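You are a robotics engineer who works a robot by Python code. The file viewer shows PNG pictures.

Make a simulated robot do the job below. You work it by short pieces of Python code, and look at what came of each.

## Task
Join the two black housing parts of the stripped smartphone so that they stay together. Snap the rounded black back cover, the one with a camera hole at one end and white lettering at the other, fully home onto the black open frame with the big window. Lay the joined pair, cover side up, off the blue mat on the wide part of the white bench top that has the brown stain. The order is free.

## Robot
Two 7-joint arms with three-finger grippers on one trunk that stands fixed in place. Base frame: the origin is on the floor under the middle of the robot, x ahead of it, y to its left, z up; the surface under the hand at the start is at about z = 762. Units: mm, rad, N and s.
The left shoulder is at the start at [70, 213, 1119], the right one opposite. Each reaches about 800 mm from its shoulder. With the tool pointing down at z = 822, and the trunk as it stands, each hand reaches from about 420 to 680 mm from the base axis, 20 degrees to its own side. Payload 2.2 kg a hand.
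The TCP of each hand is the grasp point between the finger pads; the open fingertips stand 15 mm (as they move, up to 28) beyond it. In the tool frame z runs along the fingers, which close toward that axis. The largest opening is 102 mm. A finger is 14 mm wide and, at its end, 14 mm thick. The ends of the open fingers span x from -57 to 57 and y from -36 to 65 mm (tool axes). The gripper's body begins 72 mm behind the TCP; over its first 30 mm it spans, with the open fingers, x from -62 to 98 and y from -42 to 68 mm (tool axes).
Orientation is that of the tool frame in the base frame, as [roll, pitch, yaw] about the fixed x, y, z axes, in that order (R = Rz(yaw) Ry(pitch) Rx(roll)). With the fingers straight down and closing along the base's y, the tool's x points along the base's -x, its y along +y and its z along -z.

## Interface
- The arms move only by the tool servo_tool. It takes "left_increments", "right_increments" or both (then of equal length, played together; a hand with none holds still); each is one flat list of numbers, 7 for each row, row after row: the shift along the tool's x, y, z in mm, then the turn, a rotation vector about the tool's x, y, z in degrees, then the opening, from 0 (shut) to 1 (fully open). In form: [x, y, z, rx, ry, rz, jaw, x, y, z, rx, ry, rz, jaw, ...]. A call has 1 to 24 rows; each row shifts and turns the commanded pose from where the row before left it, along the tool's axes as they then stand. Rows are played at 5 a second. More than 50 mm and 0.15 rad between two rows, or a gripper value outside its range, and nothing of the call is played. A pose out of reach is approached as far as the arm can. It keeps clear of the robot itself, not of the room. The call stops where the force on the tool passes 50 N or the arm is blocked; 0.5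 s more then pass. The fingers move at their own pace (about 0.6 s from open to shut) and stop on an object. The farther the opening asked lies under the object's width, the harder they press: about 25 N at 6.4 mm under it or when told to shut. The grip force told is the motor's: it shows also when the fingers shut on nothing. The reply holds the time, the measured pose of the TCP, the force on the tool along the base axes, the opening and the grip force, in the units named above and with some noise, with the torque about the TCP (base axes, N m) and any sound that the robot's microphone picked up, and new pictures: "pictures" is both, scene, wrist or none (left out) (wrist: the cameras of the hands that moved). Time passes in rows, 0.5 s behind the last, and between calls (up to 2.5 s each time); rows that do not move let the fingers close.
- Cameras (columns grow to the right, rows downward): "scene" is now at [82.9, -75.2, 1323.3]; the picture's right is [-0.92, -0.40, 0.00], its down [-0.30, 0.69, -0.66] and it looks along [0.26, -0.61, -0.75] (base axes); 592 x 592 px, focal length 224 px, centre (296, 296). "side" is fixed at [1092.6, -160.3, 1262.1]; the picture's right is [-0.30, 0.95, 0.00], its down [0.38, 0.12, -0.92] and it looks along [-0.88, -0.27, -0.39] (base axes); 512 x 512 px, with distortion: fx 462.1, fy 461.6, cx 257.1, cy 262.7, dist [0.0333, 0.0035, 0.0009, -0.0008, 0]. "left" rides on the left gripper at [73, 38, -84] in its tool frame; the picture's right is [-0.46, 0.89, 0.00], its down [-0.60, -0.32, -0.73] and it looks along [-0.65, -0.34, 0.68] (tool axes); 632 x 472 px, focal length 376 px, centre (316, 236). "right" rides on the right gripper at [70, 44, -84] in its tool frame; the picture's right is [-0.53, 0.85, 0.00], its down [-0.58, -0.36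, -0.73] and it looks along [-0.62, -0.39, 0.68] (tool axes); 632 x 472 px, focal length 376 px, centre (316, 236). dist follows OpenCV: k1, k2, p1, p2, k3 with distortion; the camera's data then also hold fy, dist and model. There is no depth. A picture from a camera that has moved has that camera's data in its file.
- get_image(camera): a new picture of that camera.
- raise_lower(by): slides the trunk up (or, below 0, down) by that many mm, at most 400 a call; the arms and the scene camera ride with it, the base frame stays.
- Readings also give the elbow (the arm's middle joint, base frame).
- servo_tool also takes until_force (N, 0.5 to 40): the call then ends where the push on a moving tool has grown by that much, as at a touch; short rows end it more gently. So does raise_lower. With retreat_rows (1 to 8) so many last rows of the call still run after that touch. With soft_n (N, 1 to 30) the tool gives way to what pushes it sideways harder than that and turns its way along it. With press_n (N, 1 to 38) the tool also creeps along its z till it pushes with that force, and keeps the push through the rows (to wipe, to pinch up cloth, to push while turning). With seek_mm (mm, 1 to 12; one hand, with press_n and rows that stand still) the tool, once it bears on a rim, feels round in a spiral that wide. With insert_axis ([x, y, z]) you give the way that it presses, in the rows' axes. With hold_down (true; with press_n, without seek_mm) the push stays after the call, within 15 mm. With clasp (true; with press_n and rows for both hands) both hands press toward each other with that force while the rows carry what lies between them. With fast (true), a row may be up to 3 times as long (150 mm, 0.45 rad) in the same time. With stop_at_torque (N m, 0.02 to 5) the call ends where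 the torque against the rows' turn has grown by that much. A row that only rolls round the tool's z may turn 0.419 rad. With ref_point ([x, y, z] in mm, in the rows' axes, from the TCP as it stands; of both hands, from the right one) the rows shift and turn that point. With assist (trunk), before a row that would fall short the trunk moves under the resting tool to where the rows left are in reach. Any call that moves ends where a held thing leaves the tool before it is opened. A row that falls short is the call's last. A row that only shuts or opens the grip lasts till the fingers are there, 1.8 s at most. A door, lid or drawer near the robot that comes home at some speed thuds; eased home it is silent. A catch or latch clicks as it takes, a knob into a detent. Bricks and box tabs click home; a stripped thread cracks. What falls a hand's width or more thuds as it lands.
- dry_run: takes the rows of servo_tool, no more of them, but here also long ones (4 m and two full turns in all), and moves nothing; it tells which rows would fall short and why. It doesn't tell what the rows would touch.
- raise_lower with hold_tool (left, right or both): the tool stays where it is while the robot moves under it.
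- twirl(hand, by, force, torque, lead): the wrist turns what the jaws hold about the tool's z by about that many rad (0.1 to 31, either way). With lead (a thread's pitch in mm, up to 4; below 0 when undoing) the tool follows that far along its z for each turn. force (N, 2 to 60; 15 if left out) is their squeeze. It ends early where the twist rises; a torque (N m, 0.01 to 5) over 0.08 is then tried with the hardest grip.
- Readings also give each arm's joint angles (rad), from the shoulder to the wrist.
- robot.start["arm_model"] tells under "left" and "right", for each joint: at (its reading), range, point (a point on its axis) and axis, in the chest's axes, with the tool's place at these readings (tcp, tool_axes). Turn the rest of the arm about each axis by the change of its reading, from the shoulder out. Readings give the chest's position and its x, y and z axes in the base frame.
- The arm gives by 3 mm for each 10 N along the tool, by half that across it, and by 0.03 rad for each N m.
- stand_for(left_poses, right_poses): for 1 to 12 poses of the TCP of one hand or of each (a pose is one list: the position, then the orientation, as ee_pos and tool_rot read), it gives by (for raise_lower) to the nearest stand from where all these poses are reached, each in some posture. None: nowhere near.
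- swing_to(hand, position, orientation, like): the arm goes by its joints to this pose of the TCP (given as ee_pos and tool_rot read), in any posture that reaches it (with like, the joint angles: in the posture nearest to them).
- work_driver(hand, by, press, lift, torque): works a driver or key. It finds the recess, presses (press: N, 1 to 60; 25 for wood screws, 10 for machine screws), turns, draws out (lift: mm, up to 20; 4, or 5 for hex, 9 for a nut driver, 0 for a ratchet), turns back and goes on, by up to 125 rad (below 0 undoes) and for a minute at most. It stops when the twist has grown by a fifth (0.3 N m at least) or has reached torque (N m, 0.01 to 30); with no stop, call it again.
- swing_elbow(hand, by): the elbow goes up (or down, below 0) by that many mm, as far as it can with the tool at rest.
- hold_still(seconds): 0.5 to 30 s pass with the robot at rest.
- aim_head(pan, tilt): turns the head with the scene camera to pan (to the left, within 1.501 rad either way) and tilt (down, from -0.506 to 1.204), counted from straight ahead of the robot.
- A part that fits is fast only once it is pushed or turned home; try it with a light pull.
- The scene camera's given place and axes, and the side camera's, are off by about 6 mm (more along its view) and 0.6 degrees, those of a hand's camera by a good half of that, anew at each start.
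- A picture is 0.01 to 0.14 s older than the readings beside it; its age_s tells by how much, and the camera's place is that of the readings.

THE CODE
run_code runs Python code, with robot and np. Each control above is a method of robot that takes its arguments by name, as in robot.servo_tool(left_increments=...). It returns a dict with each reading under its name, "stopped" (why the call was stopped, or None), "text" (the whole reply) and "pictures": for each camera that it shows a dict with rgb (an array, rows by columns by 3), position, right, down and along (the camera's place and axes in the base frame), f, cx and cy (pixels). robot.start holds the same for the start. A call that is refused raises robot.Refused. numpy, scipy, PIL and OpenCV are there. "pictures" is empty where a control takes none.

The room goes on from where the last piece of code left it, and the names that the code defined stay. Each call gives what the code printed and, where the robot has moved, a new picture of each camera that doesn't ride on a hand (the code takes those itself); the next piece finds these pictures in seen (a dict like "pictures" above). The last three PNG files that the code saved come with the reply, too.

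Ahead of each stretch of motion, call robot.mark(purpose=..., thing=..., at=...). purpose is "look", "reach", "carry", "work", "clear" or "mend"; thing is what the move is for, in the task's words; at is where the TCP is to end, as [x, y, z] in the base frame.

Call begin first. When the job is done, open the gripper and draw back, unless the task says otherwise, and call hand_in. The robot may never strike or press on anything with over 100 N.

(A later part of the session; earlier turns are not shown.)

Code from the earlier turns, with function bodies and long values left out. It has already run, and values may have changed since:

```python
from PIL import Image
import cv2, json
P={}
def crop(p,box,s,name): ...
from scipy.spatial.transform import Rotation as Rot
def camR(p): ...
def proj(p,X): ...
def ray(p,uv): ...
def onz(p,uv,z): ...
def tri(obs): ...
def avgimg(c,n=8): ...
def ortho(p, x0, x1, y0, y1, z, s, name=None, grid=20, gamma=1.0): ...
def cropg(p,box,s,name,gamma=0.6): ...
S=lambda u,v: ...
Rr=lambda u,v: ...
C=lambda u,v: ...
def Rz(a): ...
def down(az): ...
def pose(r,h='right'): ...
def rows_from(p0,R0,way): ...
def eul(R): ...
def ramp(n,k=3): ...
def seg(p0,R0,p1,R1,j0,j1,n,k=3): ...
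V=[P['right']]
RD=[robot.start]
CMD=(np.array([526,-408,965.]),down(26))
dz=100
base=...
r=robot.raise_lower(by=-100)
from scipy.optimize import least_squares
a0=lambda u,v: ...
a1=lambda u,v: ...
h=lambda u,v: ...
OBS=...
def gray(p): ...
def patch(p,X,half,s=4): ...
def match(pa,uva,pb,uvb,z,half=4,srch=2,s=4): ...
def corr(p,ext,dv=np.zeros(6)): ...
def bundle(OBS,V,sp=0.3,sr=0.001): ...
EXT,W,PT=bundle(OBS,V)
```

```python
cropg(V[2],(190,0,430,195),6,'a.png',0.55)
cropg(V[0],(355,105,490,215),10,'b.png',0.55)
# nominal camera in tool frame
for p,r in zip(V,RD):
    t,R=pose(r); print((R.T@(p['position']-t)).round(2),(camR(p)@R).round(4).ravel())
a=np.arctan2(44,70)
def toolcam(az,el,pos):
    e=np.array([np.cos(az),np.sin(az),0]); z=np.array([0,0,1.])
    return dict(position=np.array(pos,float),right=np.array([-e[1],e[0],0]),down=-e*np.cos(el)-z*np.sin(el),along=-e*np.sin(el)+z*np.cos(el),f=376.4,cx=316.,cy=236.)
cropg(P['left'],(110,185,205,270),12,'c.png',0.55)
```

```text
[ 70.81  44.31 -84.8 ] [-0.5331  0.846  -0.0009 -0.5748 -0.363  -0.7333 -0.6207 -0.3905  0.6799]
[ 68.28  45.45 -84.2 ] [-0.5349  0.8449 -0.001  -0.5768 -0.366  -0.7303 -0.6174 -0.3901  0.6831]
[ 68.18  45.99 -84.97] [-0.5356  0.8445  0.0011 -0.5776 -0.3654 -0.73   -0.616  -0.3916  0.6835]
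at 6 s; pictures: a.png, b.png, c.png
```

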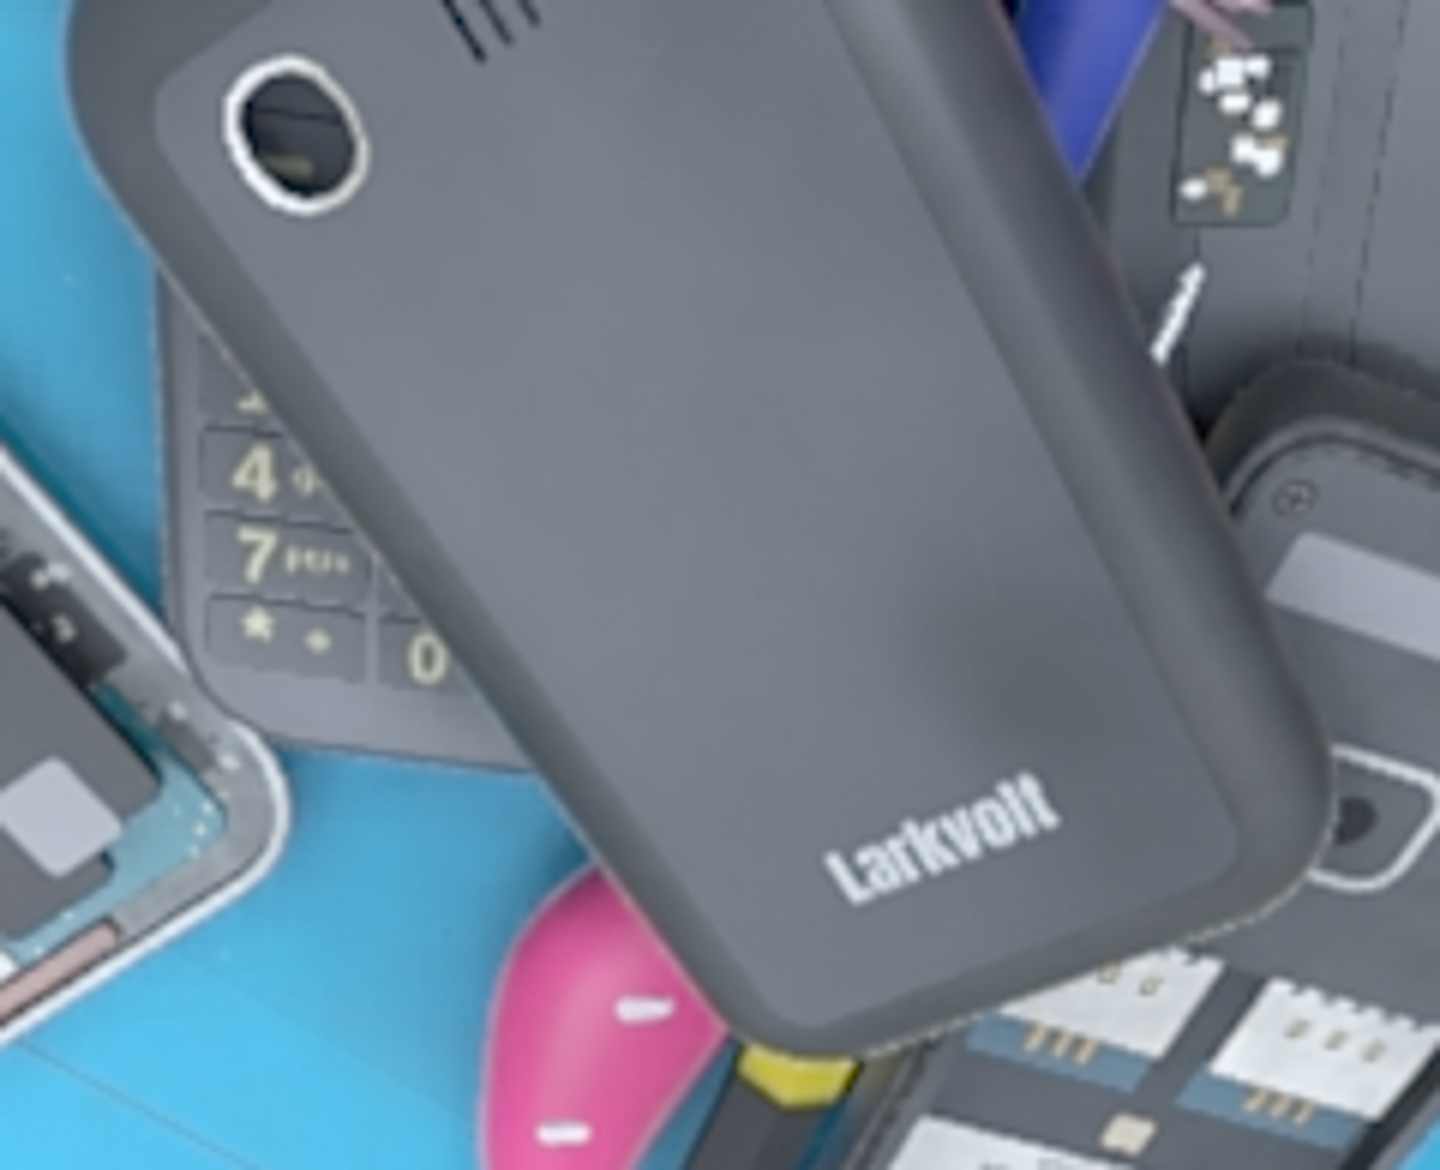

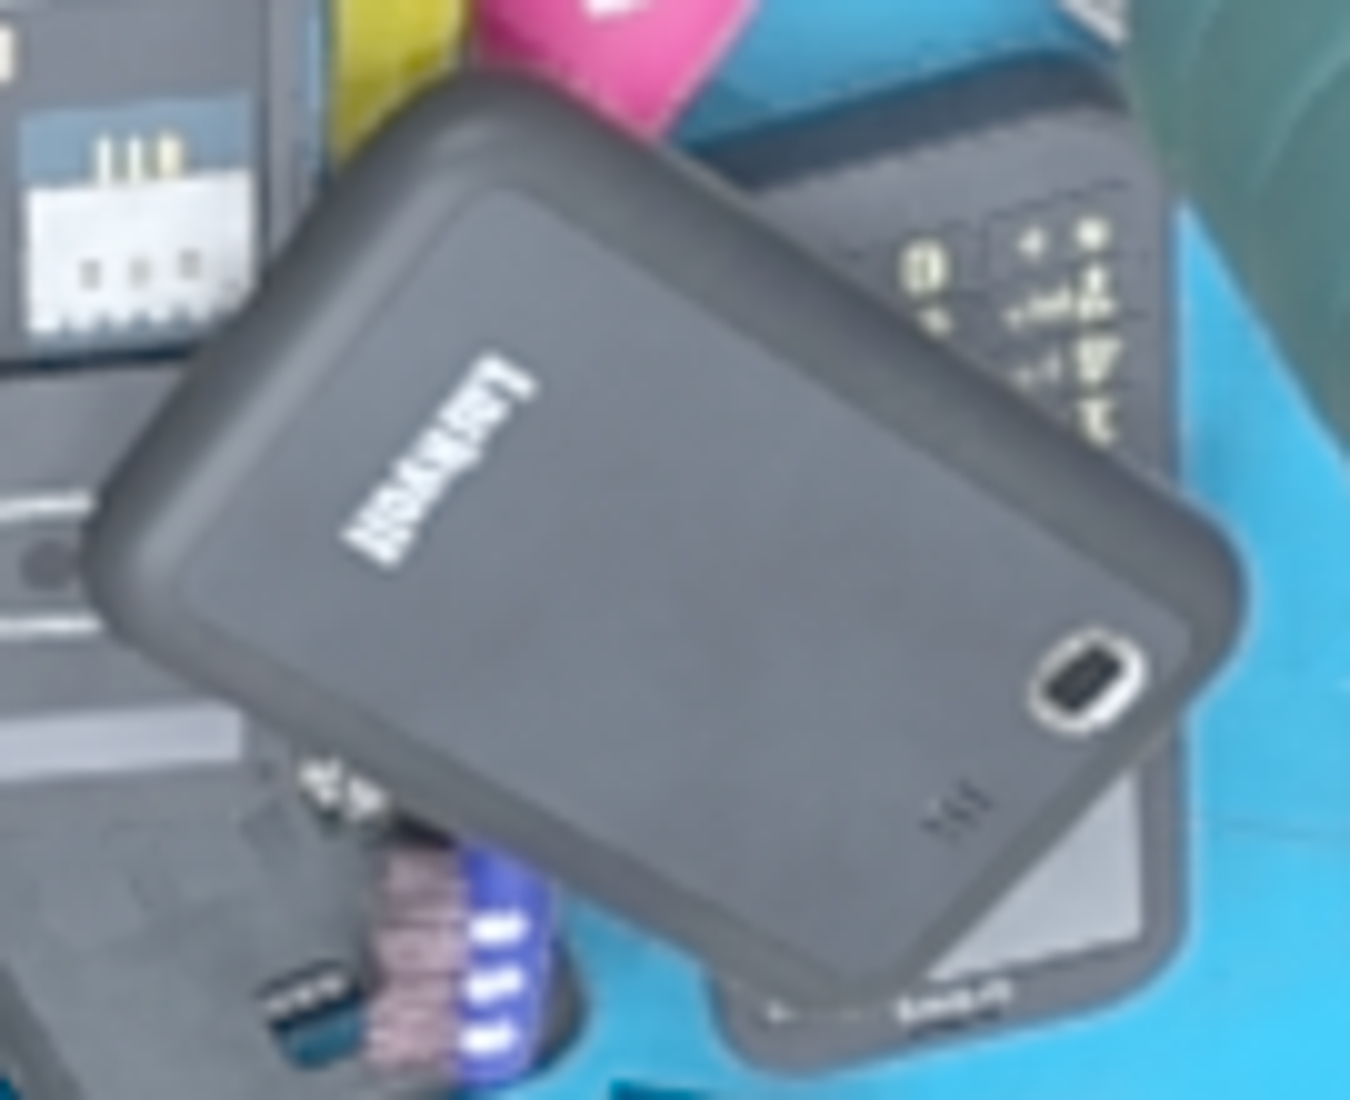

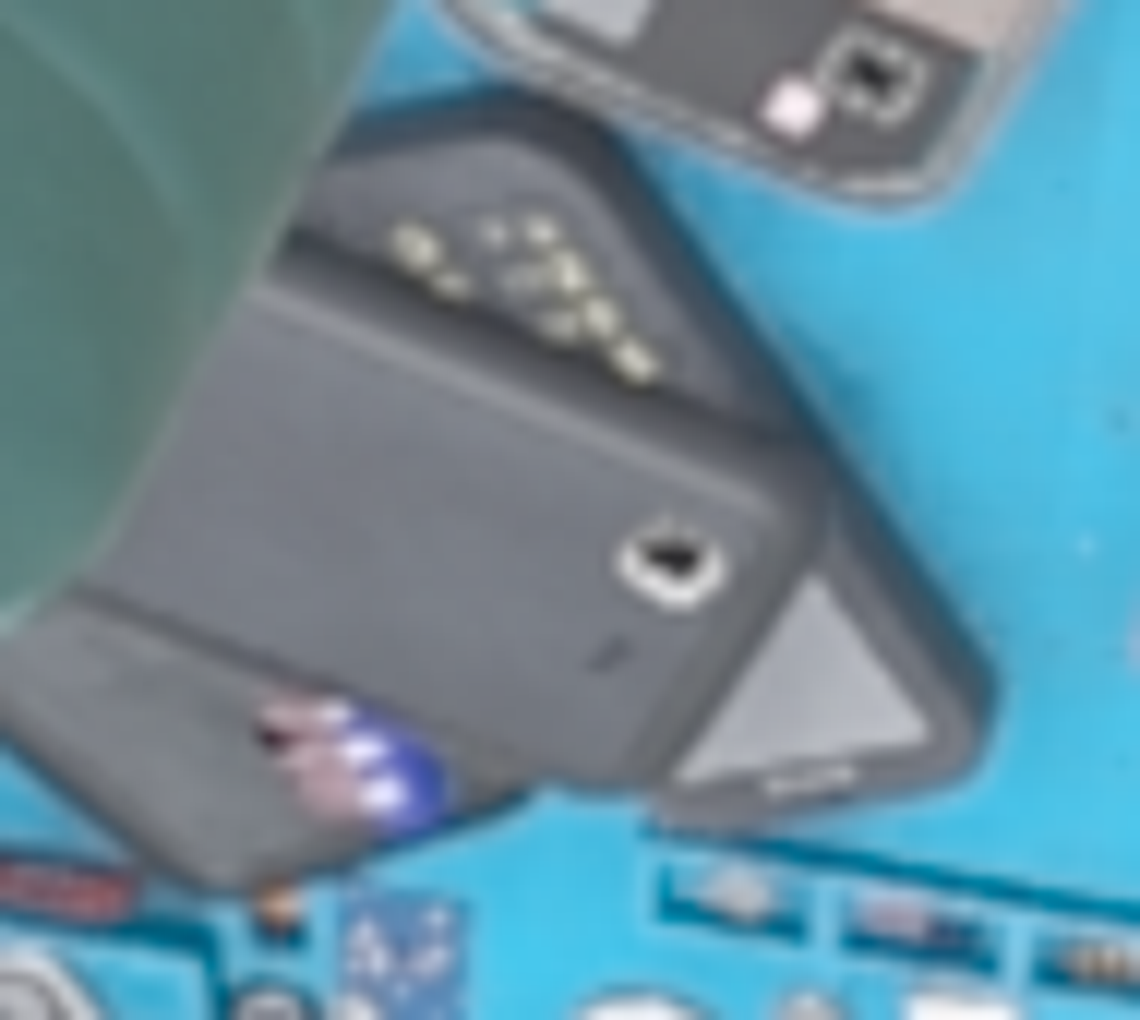

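```python
from scipy.spatial import ConvexHull
from scipy.ndimage import map_coordinates, gaussian_filter1d
def rrect(L,Wd,rc,z,n=10):
    pts=[]
    for k,(sx,sy) in enumerate([(1,1),(-1,1),(-1,-1),(1,-1)]):
        t=np.linspace(k*np.pi/2,(k+1)*np.pi/2,n)
        pts.append(np.c_[sx*(L/2-rc)+rc*np.cos(t),sy*(Wd/2-rc)+rc*np.sin(t),np.full(n,z)])
    return np.vstack(pts)
def coverpts(sh):
    L,Wd,rc,rf,H,ins=sh
    o=[rrect(L,Wd,rc,-H)]
    for t in np.linspace(0,np.pi/2,7):
        d=rf*(1-np.cos(t)); o.append(rrect(L-2*d,Wd-2*d,max(rc-d,.3),-rf+rf*np.sin(t)))
    return np.vstack(o), rrect(L-2*ins,Wd-2*ins,max(rc-ins,.3),0)
def T(x,pts): return pts@Rot.from_euler('xyz',x[3:6],degrees=True).as_matrix().T+x[:3]
def hull(uv): return uv[ConvexHull(uv).vertices]
def sdist(poly,q):
    a=poly;b=np.roll(poly,-1,0);e=b-a;l=np.linalg.norm(e,axis=1);ok=l>1e-6;a=a[ok];e=e[ok]/l[ok,None]
    n=np.c_[e[:,1],-e[:,0]]; return ((q[:,None]-a[None])*n[None]).sum(-1).max(1)
c2=lambda L:np.array(L)/6+[190,0]; c0=lambda L:np.array(L)/10+[355,105]; c1=lambda L:np.array(L)/5+[240,0]
SIL={2:c2([(66,50),(80,140),(110,200),(150,257),(300,460),(400,595),(530,772),(600,865),(720,1020),(770,1048),(820,1055),(880,1048),(1000,1003),(1160,942),(1280,890),(1330,810),(1325,735),(1250,545),(1165,370),(1078,185),(1030,70)]),
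0:c0([(83,560),(110,490),(200,375),(340,175),(400,105),(480,68),(560,85),(650,140),(800,237),(1000,372),(1190,500),(1235,545),(1248,600),(1225,665),(1190,710),(1100,800),(940,965),(700,955),(570,885),(420,820),(220,705),(115,635)]),
1:c1([(85,5),(165,140),(245,270),(300,360),(360,445),(410,462),(530,418),(660,355),(718,275),(690,160),(640,40)])}
TOP={2:c2([(155,120),(260,15),(820,0),(1000,375),(1235,850),(1200,885),(1000,960),(810,1027),(600,760),(400,480)]),
0:c0([(500,187),(700,305),(900,432),(1100,562),(1190,640),(400,290),(300,425),(190,600),(400,730),(600,840),(800,950),(1000,860)])}
def fitcover(x0,SIL,TOP,W,fix=None):
    def res(x):
        a,b=coverpts(x[6:]); o=[(x[6:]-[108,60,10,5,9,5])/[10,10,3,1,2,2]*.3]
        for i,q in SIL.items(): o.append(sdist(hull(proj(W[i],T(x,a))),q))
        for i,q in TOP.items(): o.append(sdist(hull(proj(W[i],T(x,b))),q))
        return np.concatenate(o)
    s=least_squares(res,x0,loss='soft_l1',f_scale=.4,diff_step=1e-5); print(s.x.round(2),'rms',np.sqrt(np.mean(s.fun**2)).round(2),len(s.fun))
    return s.x
def edges(p,poly,srch=2.5,step=3,thr=0.012):
    im=(p['f32']/255.)**.55
    P2=np.vstack([poly,poly[:1]]);d=np.r_[0,np.cumsum(np.linalg.norm(np.diff(P2,axis=0),axis=1))]
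    f=lambda s:np.c_[np.interp(s%d[-1],d,P2[:,0]),np.interp(s%d[-1],d,P2[:,1])]
    s=np.arange(0,d[-1],step);c=f(s);t=f(s+.5)-f(s-.5);t/=np.linalg.norm(t,axis=1)[:,None];n=np.c_[t[:,1],-t[:,0]]
    out=[];o=np.arange(-srch-1,srch+1.01,.1)
    for ci,ti,ni in zip(c,t,n):
        if not(4<ci[0]<im.shape[1]-4 and 4<ci[1]<im.shape[0]-4): continue
        q=ci+o[:,None,None]*ni+np.arange(-1.5,1.6,1)[None,:,None]*ti
        pr=np.stack([map_coordinates(im[...,k],[q[...,1]-.5,q[...,0]-.5],order=1).mean(1) for k in range(3)],1)
        g=np.abs(gaussian_filter1d(pr@[.3,.59,.11],5,order=1))*10
        g=g[10:-10];k=g.argmax()
        if 0<k<len(g)-1 and g[k]>thr: out.append(ci+o[10+k]*ni)
    return np.array(out).reshape(-1,2)
def overlay(p,box,s,polys,pts,name,gamma=.55):
    a=(255*(p['f32']/255.)**gamma).astype(np.uint8)[box[1]:box[3],box[0]:box[2]]
    a=cv2.resize(a,None,fx=s,fy=s,interpolation=cv2.INTER_CUBIC)
    cols=[(255,0,0),(0,255,0),(255,255,0),(255,0,255),(255,128,0),(255,255,255)]
    for k,q in enumerate(polys): cv2.polylines(a,[np.round(((q-box[:2])*s-.5)*16).astype(np.int32)],True,cols[k%6],1,cv2.LINE_AA,4)
    for q in pts: cv2.circle(a,tuple(np.round((q-box[:2])*s-.5).astype(int).tolist()),2,(255,255,0),-1)
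    Image.fromarray(a).save(name)
XC=fitcover(np.array([528,-408,790,0.1,3,26,108,60,10,5,9,5.]),SIL,TOP,W)
for it in range(2):
    a,b=coverpts(XC[6:])
    SIL2={i:edges(W[i],hull(proj(W[i],T(XC,a))),1.5) for i in range(3)}
    TOP2={i:edges(W[i],hull(proj(W[i],T(XC,b))),1.5,thr=.008) for i in range(3)}
    XC=fitcover(XC,SIL2,TOP2,W)
a,b=coverpts(XC[6:])
overlay(W[2],(190,0,430,195),6,[hull(proj(W[2],T(XC,a))),hull(proj(W[2],T(XC,b)))],np.vstack([SIL2[2],TOP2[2]]),'a.png')
overlay(W[0],(355,105,490,215),10,[hull(proj(W[0],T(XC,a))),hull(proj(W[0],T(XC,b)))],np.vstack([SIL2[0],TOP2[0]]),'b.png')
im=Image.new('RGB',(1500,1000))
for k,bx in enumerate([(70,70,170,220),(275,265,375,415),(460,70,560,220)]):
    cropg(V[1],bx,5,'t.jpg',.7); im.paste(Image.open('t.jpg'),(k*500,0))
im.crop((0,0,1500,750)).save('c.png')
```

```text
[ 529.91 -408.27  789.62   -9.02    1.04   24.64  102.59   59.56   12.66
    6.63    7.13    7.76] rms 0.52 82
[ 529.85 -408.39  789.38   -9.05    1.2    24.49  102.5    58.82   11.72
    6.41    7.42    7.54] rms 0.43 620
[ 529.8  -408.41  789.32   -9.02    1.11   24.47  102.65   58.86   11.8
    6.43    7.31    7.57] rms 0.43 624
at 6 s; pictures: a.png, b.png, c.png
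```

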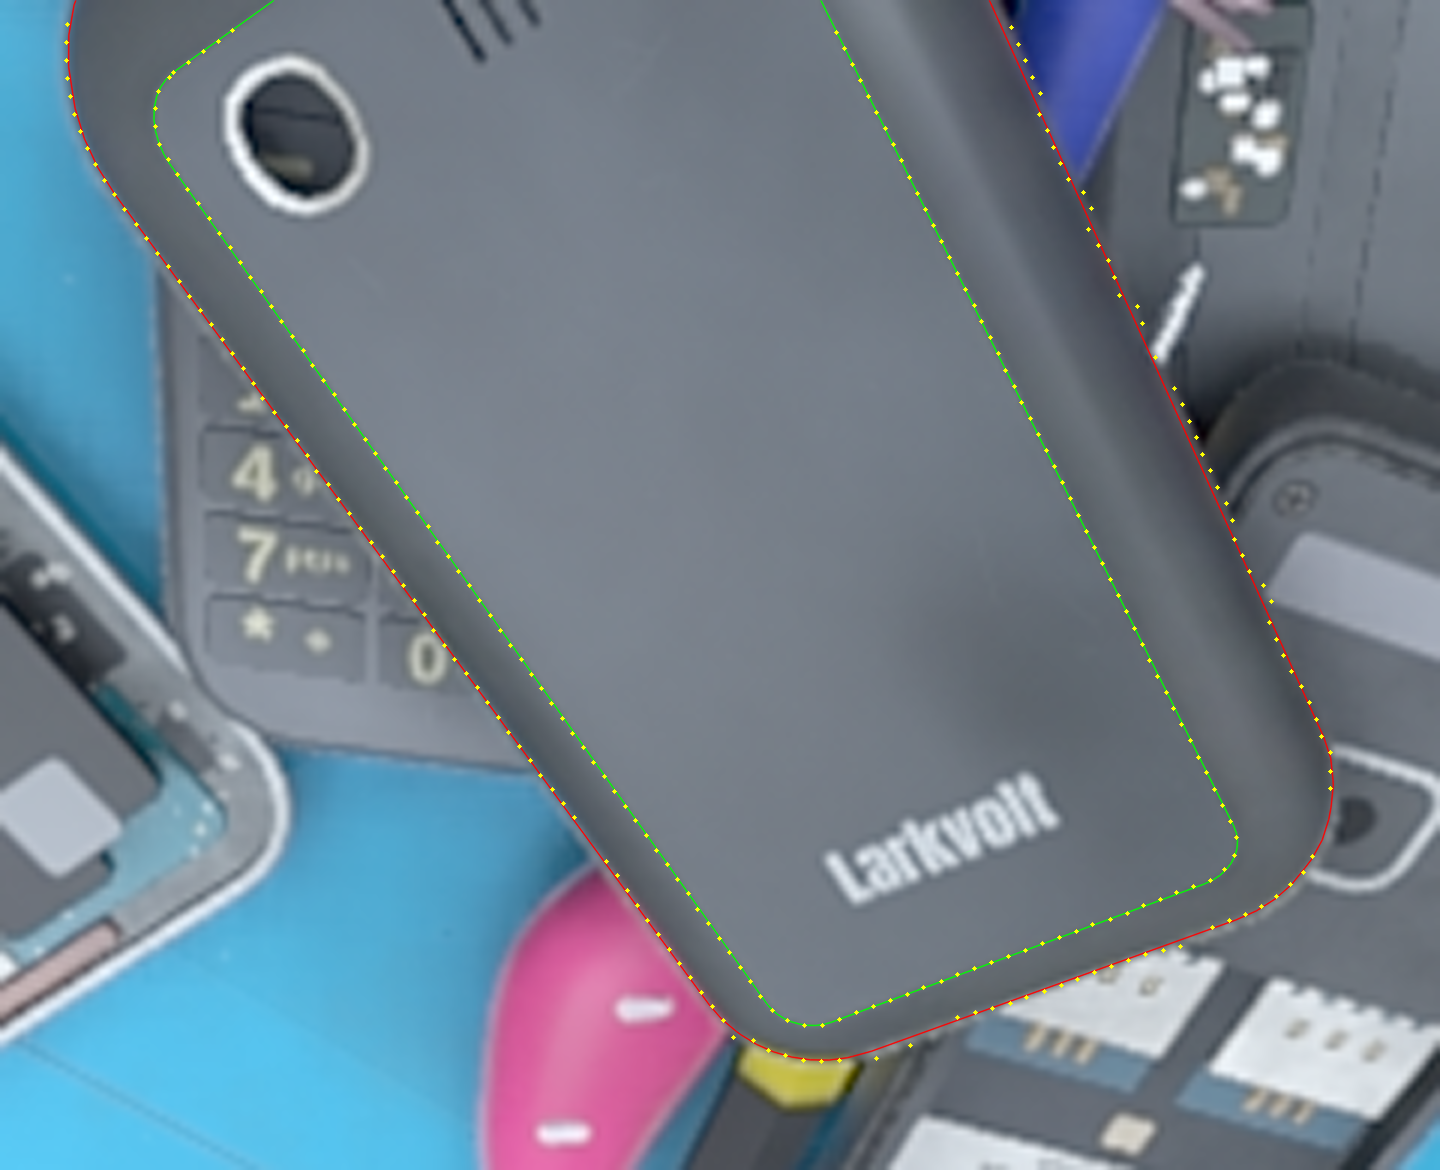

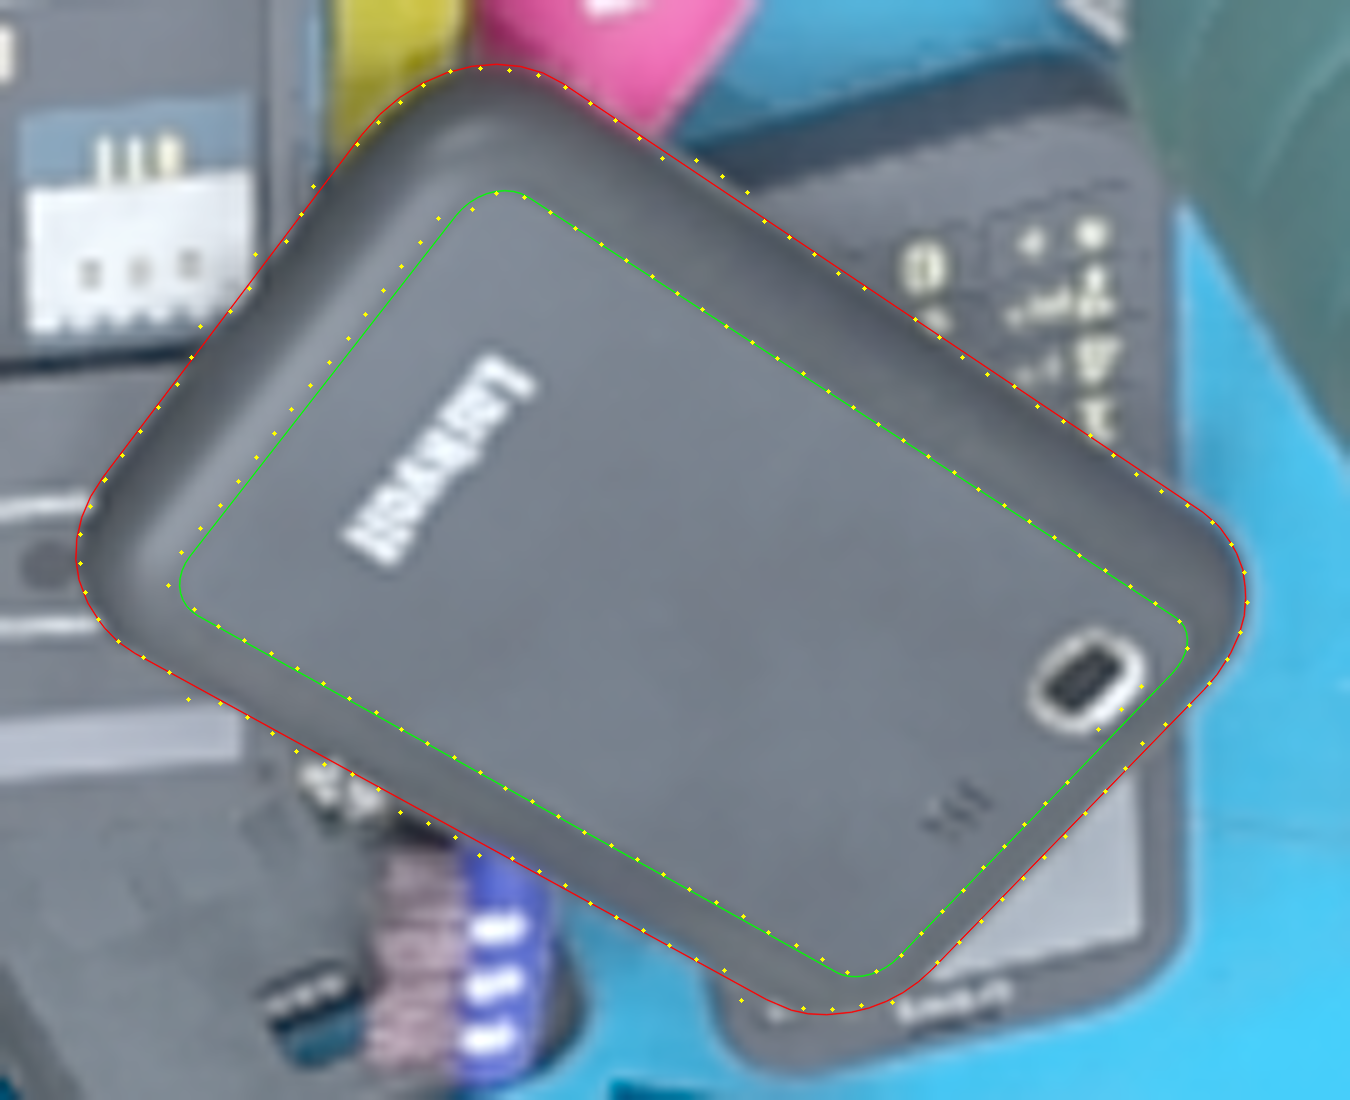

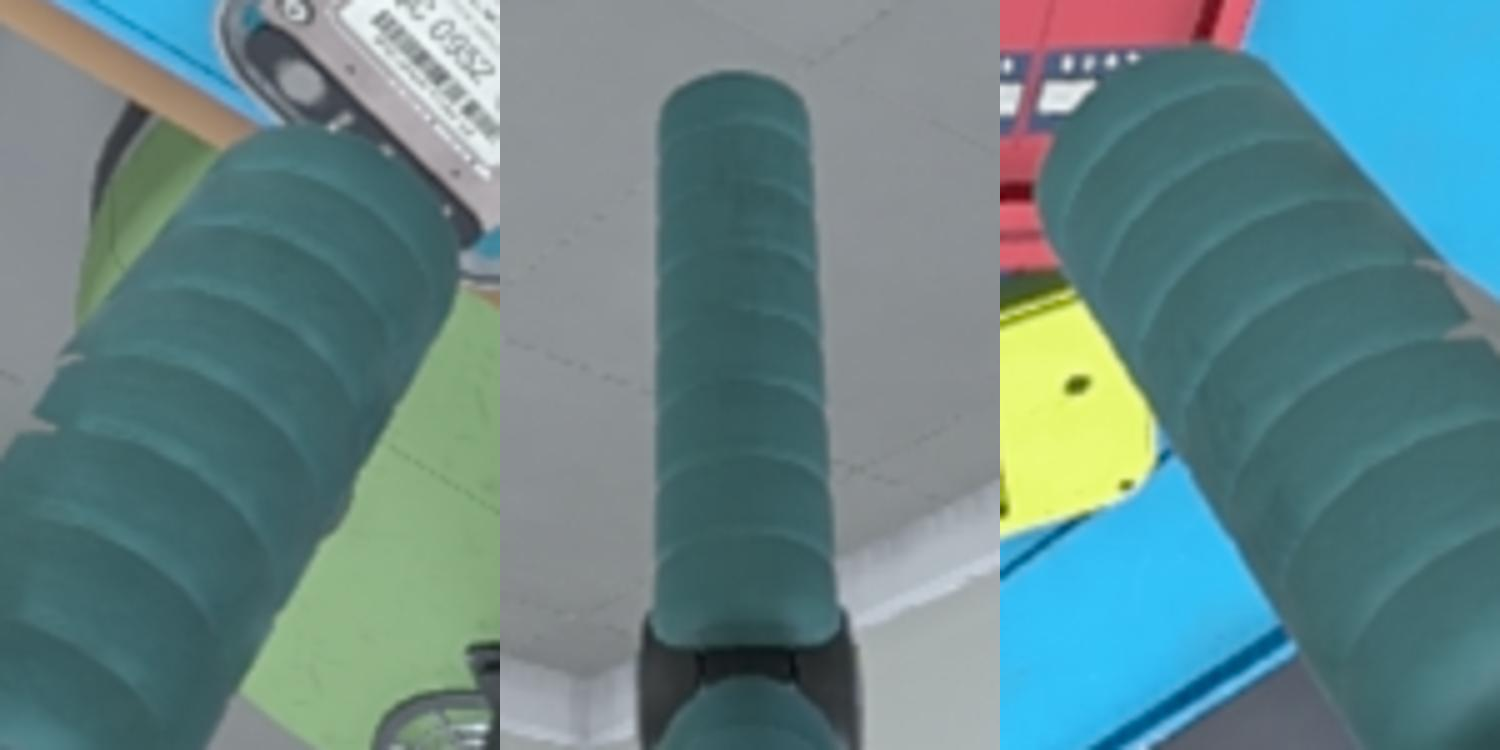

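```python
# nominal camera in tool axes (mean of readings), corrected by the calibration
RN=Rot.from_matrix([camR(p)@pose(r)[1] for p,r in zip([V[0],V[0],V[1],V[2]],[RD[0],RD[0],RD[1],RD[2]])]).mean().as_matrix()
NOM=toolcam(np.arctan2(-RN[0,0],RN[0,1]),np.arccos(RN[2,2]),[69.9,44.2,-84.4]); print(NOM)
TC=corr(NOM,EXT); print(TC)
def tool_of(w):   # tool pose that belongs to a corrected camera
    R=camR(w).T@camR(TC); return w['position']-R@TC['position'],R
def fingerpts(ang,rr,zt,rad=7,fil=1.5,lean=0,ln=25):
    e=np.array([np.cos(np.radians(ang)),np.sin(np.radians(ang)),0]); t=np.linspace(0,2*np.pi,48,endpoint=False); o=[]
    for dz,dr in [(ln,0)]+[(fil*(1-np.sin(a)),fil*(1-np.cos(a))) for a in np.linspace(0,np.pi/2,5)]:
        o.append(e*(rr+lean*dz)+np.c_[(rad-dr)*np.cos(t),(rad-dr)*np.sin(t),np.full(48,zt-dz)])
    return np.vstack(o)
FP={-30:np.array([(90,310),(170,215),(215,158),(250,135),(300,125),(350,132),(400,162),(440,200),(458,250),(452,305),(410,378),(365,455)])/5+[70,70],
210:(np.array([(657,300),(658,200),(658,120),(680,88),(735,70),(785,85),(808,120),(815,220),(821,320)])-[500,0])/5+[275,265],
90:(np.array([(1160,420),(1090,300),(1045,225),(1038,180),(1065,115),(1110,70),(1180,45),(1250,55),(1330,135),(1400,215)])-[1000,0])/5+[460,70]}
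def fitfing(FP,x0):
    def res(x):
        c=dict(TC); c['position']=TC['position']+[x[5],x[6],0]
        return np.concatenate([sdist(hull(proj(c,fingerpts(a+x[7],*x[:5]))),q) for a,q in FP.items()]+[[(x[0]-56.85)/.3,(x[2]-7)/.3,x[4]/.02,(x[3]-1.5)/1,x[5]/1,x[6]/1,x[7]/.3]])
    s=least_squares(res,x0,loss='soft_l1',f_scale=.5); print(s.x.round(3),np.sqrt(np.mean(s.fun**2)).round(2)); return s.x
XF=fitfing(FP,[56.85,16,7,1.5,0,0,0,0])
FP2={}
for a in FP:
    e=edges(V[1],hull(proj(dict(TC,position=TC['position']+[XF[5],XF[6],0]),fingerpts(a+XF[7],*XF[:5]))),2,step=2,thr=.03)
    FP2[a]=e[e[:,1]<FP[a][:,1].min()+42]
XF=fitfing(FP2,XF)
def addpt(k,o,half=3):
    z=tri([(W[i],uv) for i,uv in o.items()])[0][2]; ref=list(o)[0]
    for i in o:
        if i!=ref:
            uv,c=match(W[ref],o[ref],W[i],o[i],z,half=half)
            if c>.7:o[i]=uv
    X,e=tri([(W[i],uv) for i,uv in o.items()]); OBS[k]=o; return X,e
RC=Rot.from_euler('xyz',XC[3:6],degrees=True).as_matrix(); loc=lambda X:(RC.T@(X-XC[:3])).round(1)
for k,o in {'k0':{2:c2((428,657)),0:c0((924,267)),1:c1((170,181))},'k7':{2:c2((258,557)),0:c0((1094,292)),1:c1((70,111))},'k4':{2:c2((256,475)),0:c0((1095,358)),1:c1((67,55))},'kstar':{2:c2((257,627)),0:c0((1091,236)),1:c1((66,160))},
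 'brush':{0:c0((496,928)),2:c2((1,1))}}.items():
    if k=='brush': continue
    X,e=addpt(k,o); print(k,X,loc(X),e)
for k in ['pink1','pink2','logo','hole']: print(k,loc(PT[k]))
def ring(c,r=7): t=np.linspace(0,2*np.pi,40); return np.array(c)+np.c_[r*np.cos(t),r*np.sin(t),0*t]
rings=[ring([rr*np.cos(np.radians(a)),12.1+rr*np.sin(np.radians(a)),z]) for rr,z in[(48.5,-8.5),(55,-4)] for a in(-90,30,150)]
overlay(W[2],(150,0,450,220),5,[proj(W[2],T(XC,q)) for q in rings],[],'a.png')
overlay(W[0],(355,70,500,215),8,[proj(W[0],T(XC,q)) for q in rings],[],'b.png')
for w in W: t,R=tool_of(w); print(t.round(1),np.round(eul(R),4))
```

```text
{'position': array([ 69.9,  44.2, -84.4]), 'right': array([-0.53420062,  0.84535773,  0.        ]), 'down': array([-0.5761797 , -0.36410095, -0.73174275]), 'along': array([-0.61858439, -0.39089743,  0.68158092]), 'f': 376.4, 'cx': 316.0, 'cy': 236.0}
{'position': array([ 69.3457828 ,  42.49280765, -84.4767628 ]), 'right': array([-0.53527522,  0.84464087, -0.00788906]), 'down': array([-0.57517385, -0.37131364, -0.72890413]), 'along': array([-0.61859153, -0.38562674,  0.68457033]), 'f': 376.4, 'cx': 316.0, 'cy': 236.0}
[ 5.6929e+01  1.3801e+01  6.6780e+00  1.6770e+00  2.2000e-02 -6.6900e-01
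 -1.7300e-01  4.9000e-02] 0.42
[ 5.6927e+01  1.3655e+01  6.7020e+00  1.3150e+00  2.4000e-02 -5.5000e-01
 -1.9000e-01  1.3700e-01] 0.42
k0 [ 515.9 -380.4  777.2] [-0.8 32.8 -7.1] [array([-0.1, -0.2]), array([-0.2,  0.1]), array([-0.2,  0.2])]
k7 [ 525.7 -368.6  777.1] [13.  39.3 -5.9] [array([-0.1,  0.1]), array([-0.2,  0. ]), array([-0.1, -0. ])]
k4 [ 532.2 -370.3  777.3] [18.2 35.1 -6.2] [array([-0.2,  0.1]), array([-0.1,  0. ]), array([-0., -0.])]
kstar [ 519.9 -367.   777.1] [ 8.4 43.2 -5.4] [array([-0.1,  0.1]), array([-0.2,  0. ]), array([-0.1, -0.1])]
pink1 [-49.6  52.8  -6.6]
pink2 [-40.2  37.2  -7.9]
logo [-30.9  -0.2   0.2]
hole [37.  13.1 -0.4]
[ 377.2 -426.3  976.2] [3.1412e+00 1.0000e-03 3.1408e+00]
[ 523.7 -409.   964.6] [ 3.1415e+00 -2.7000e-03  4.5540e-01]
[ 524.2 -408.7  866.3] [-3.1406 -0.0049  0.4554]
at 6 s; pictures: a.png, b.png
```

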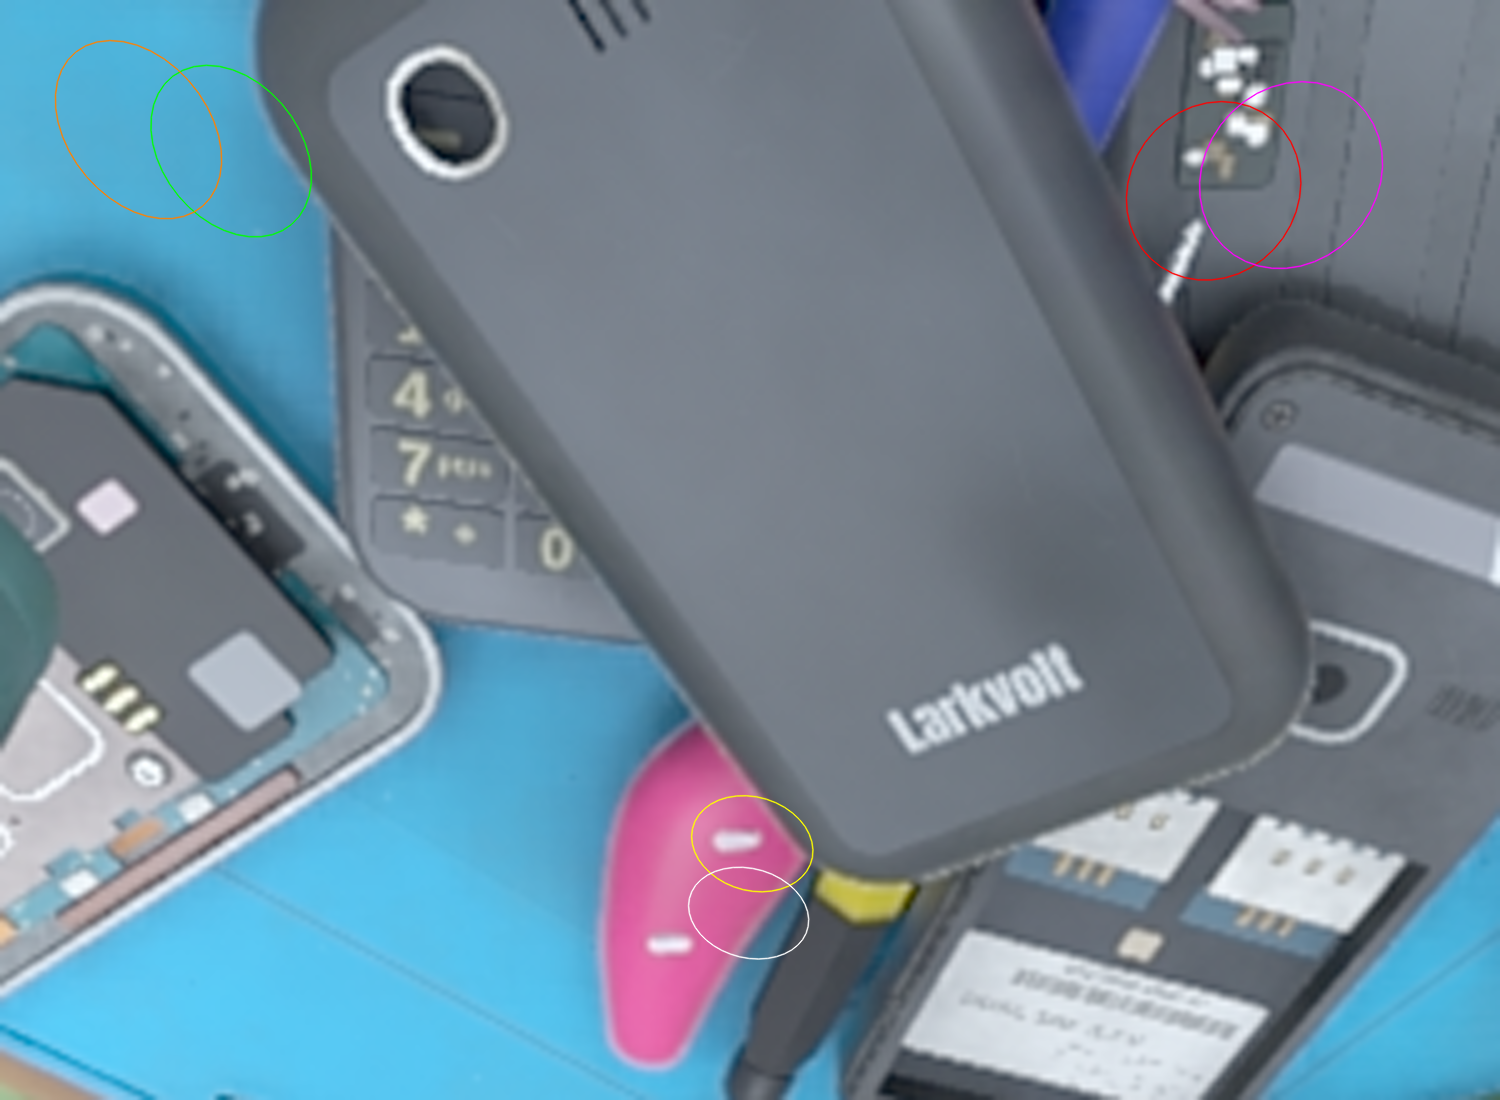

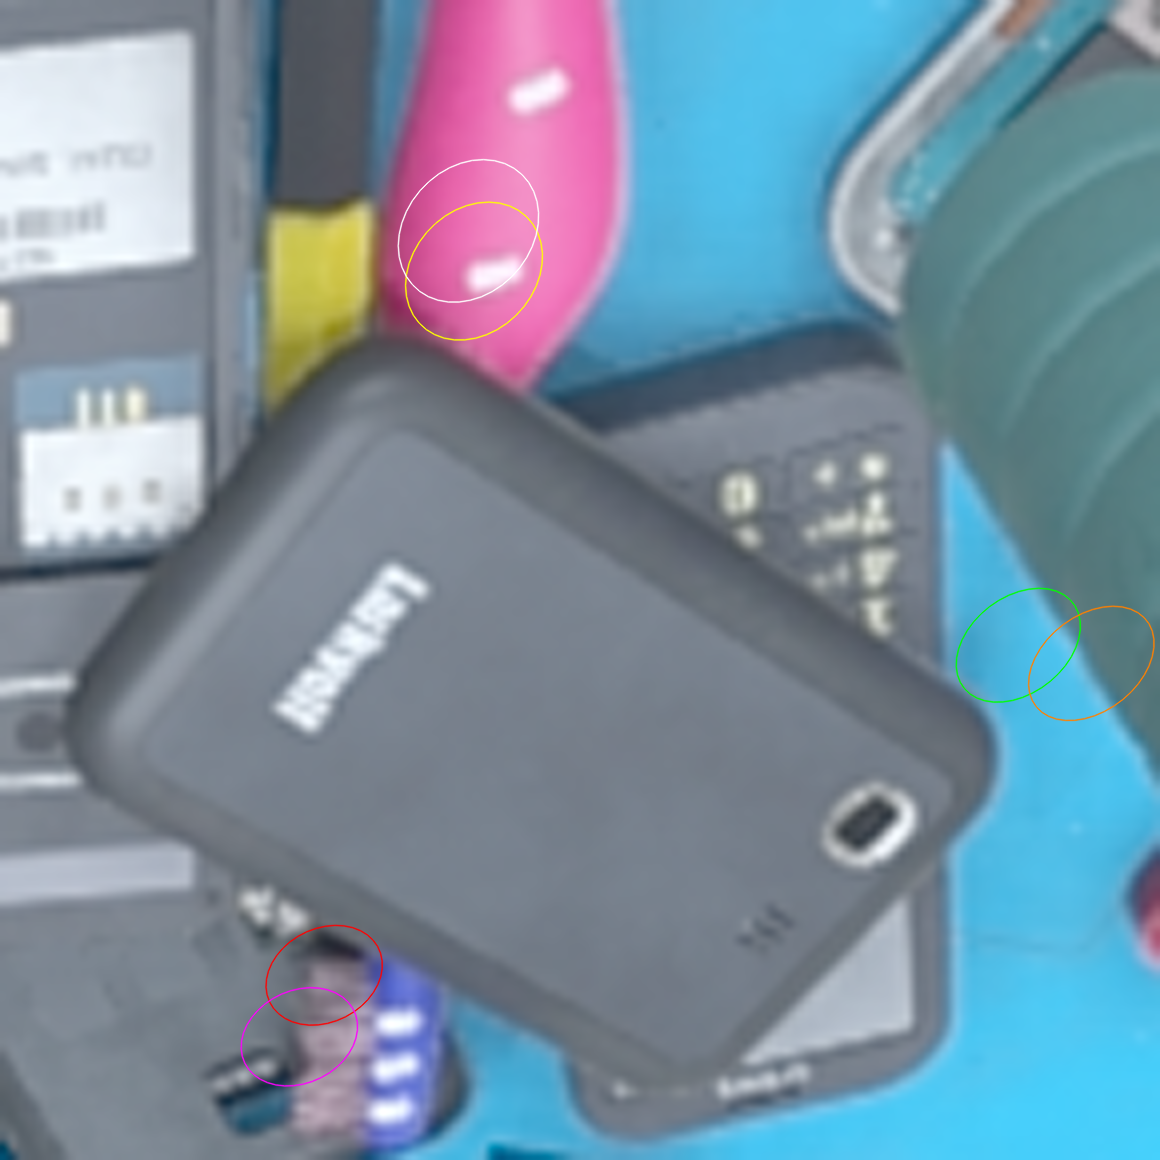

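```python
P['side2']=avgimg('side',8)
b1=lambda u,v:np.array([255+u/10,135+v/10])
for k,o in {'paperA':{1:c1((660,1041)),2:h(770,574)},'paperB':{1:c1((722,1137)),2:h(798,611)},'paperC':{1:c1((808,1101)),2:h(840,598)},'speck':{1:b1(604,95),0:a0(494,181)},'speck2':{1:b1(155,163),0:a0(976,67)}}.items():
    print(k,tri([(W[i],uv) for i,uv in o.items()]))
print('fcam',addpt('fcam',{1:b1(261,494),2:h(548,533)},half=6))
SO={'hole':S(411,830)[1],'logo':S(311,556)[1],'pink1':S(606,531)[1],'pink2':S(521,570)[1],'chip':S(319,458)[1],'ys1':S(431,275)[1],'ysq':S(312,218)[1],'sim':S(950,822)[1],'fcam':S(844,326)[1],'ycam':np.array([40+539/4,220+473/4]),'qc':np.array([40+994/4,220+684/4]),'rcam':np.array([40+481/4,220+613/4])}
def pnp(p,SO,sp=6,sr=.01):
    f=lambda x:np.r_[x[:3]/sp,x[3:]/sr,np.concatenate([(proj(corr(p,x),PT[k])-uv)/.25 for k,uv in SO.items()])]
    s=least_squares(f,np.zeros(6),x_scale='jac',loss='soft_l1',f_scale=2); print('pnp',s.x[:3].round(1),np.degrees(s.x[3:]).round(2),(np.sqrt(np.mean(s.fun[6:]**2))*.25).round(2)); return s.x
EXT,W,PT=bundle(OBS,V); TC=corr(NOM,EXT)
ES=pnp(P['side'],SO)
for k in SO:
    ref=1 if 1 in OBS[k] else 2
    uv,c=match(W[ref],OBS[k][ref],corr(P['side'],ES),SO[k],PT[k][2],half=7 if k in('logo','qc','hole','sim','fcam') else 4)
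    if c>.6: SO[k]=uv
ES=pnp(P['side'],SO)
for n,(p,i,bx) in enumerate([(P['side'],0,(185,200,280,270)),(P['side2'],2,(155,310,250,380))]):
    t,R=tool_of(W[i]); c=corr(p,ES)
    pol=[hull(proj(c,fingerpts(a,rr,zt,6.8)@R.T+t)) for a in FP for rr,zt in [(56.9,13.7),(58,15.6)]]
    overlay(p,bx,14,pol,[],'ab'[n]+'.png',.9)
```

```text
paperA (array([ 336.9, -447.3,  762.4]), [array([-0.1,  0. ]), array([ 0.1, -0. ])])
paperB (array([ 307.6, -460.5,  763. ]), [array([-0.1,  0. ]), array([ 0.1, -0. ])])
paperC (array([ 317.3, -478.2,  763.9]), [array([-0.1,  0. ]), array([ 0.2, -0. ])])
speck (array([ 419.9, -397.4,  763.4]), [array([-0.5,  0. ]), array([-0.5,  0.3])])
speck2 (array([ 431.2, -349.3,  786.3]), [array([-14.9,   2.6]), array([-19.7,   9.4])])
fcam (array([ 384.9, -361.4,  770.6]), [array([-0., -0.]), array([0., 0.])])
rms px 0.08760069062007934 
ext [-1.19  1.09  1.06] [0.28 0.26 0.39] sd [1.07 2.34 2.22] [0.13 0.28 0.27] pt sd [1.23 0.72 3.48]
[[ 0.01 -0.01 -0.45  0.02  0.03 -0.11]
 [ 0.27  0.05  0.6   0.02 -0.01  0.02]
 [-0.28 -0.04 -0.06 -0.03  0.04  0.07]]
pnp [-0.1 -1.7  2.7] [-0.31  0.32  0.18] 0.3
pnp [0.1 0.4 4.6] [-0.21  0.33  0.31] 0.18
at 6 s; pictures: a.png, b.png
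```

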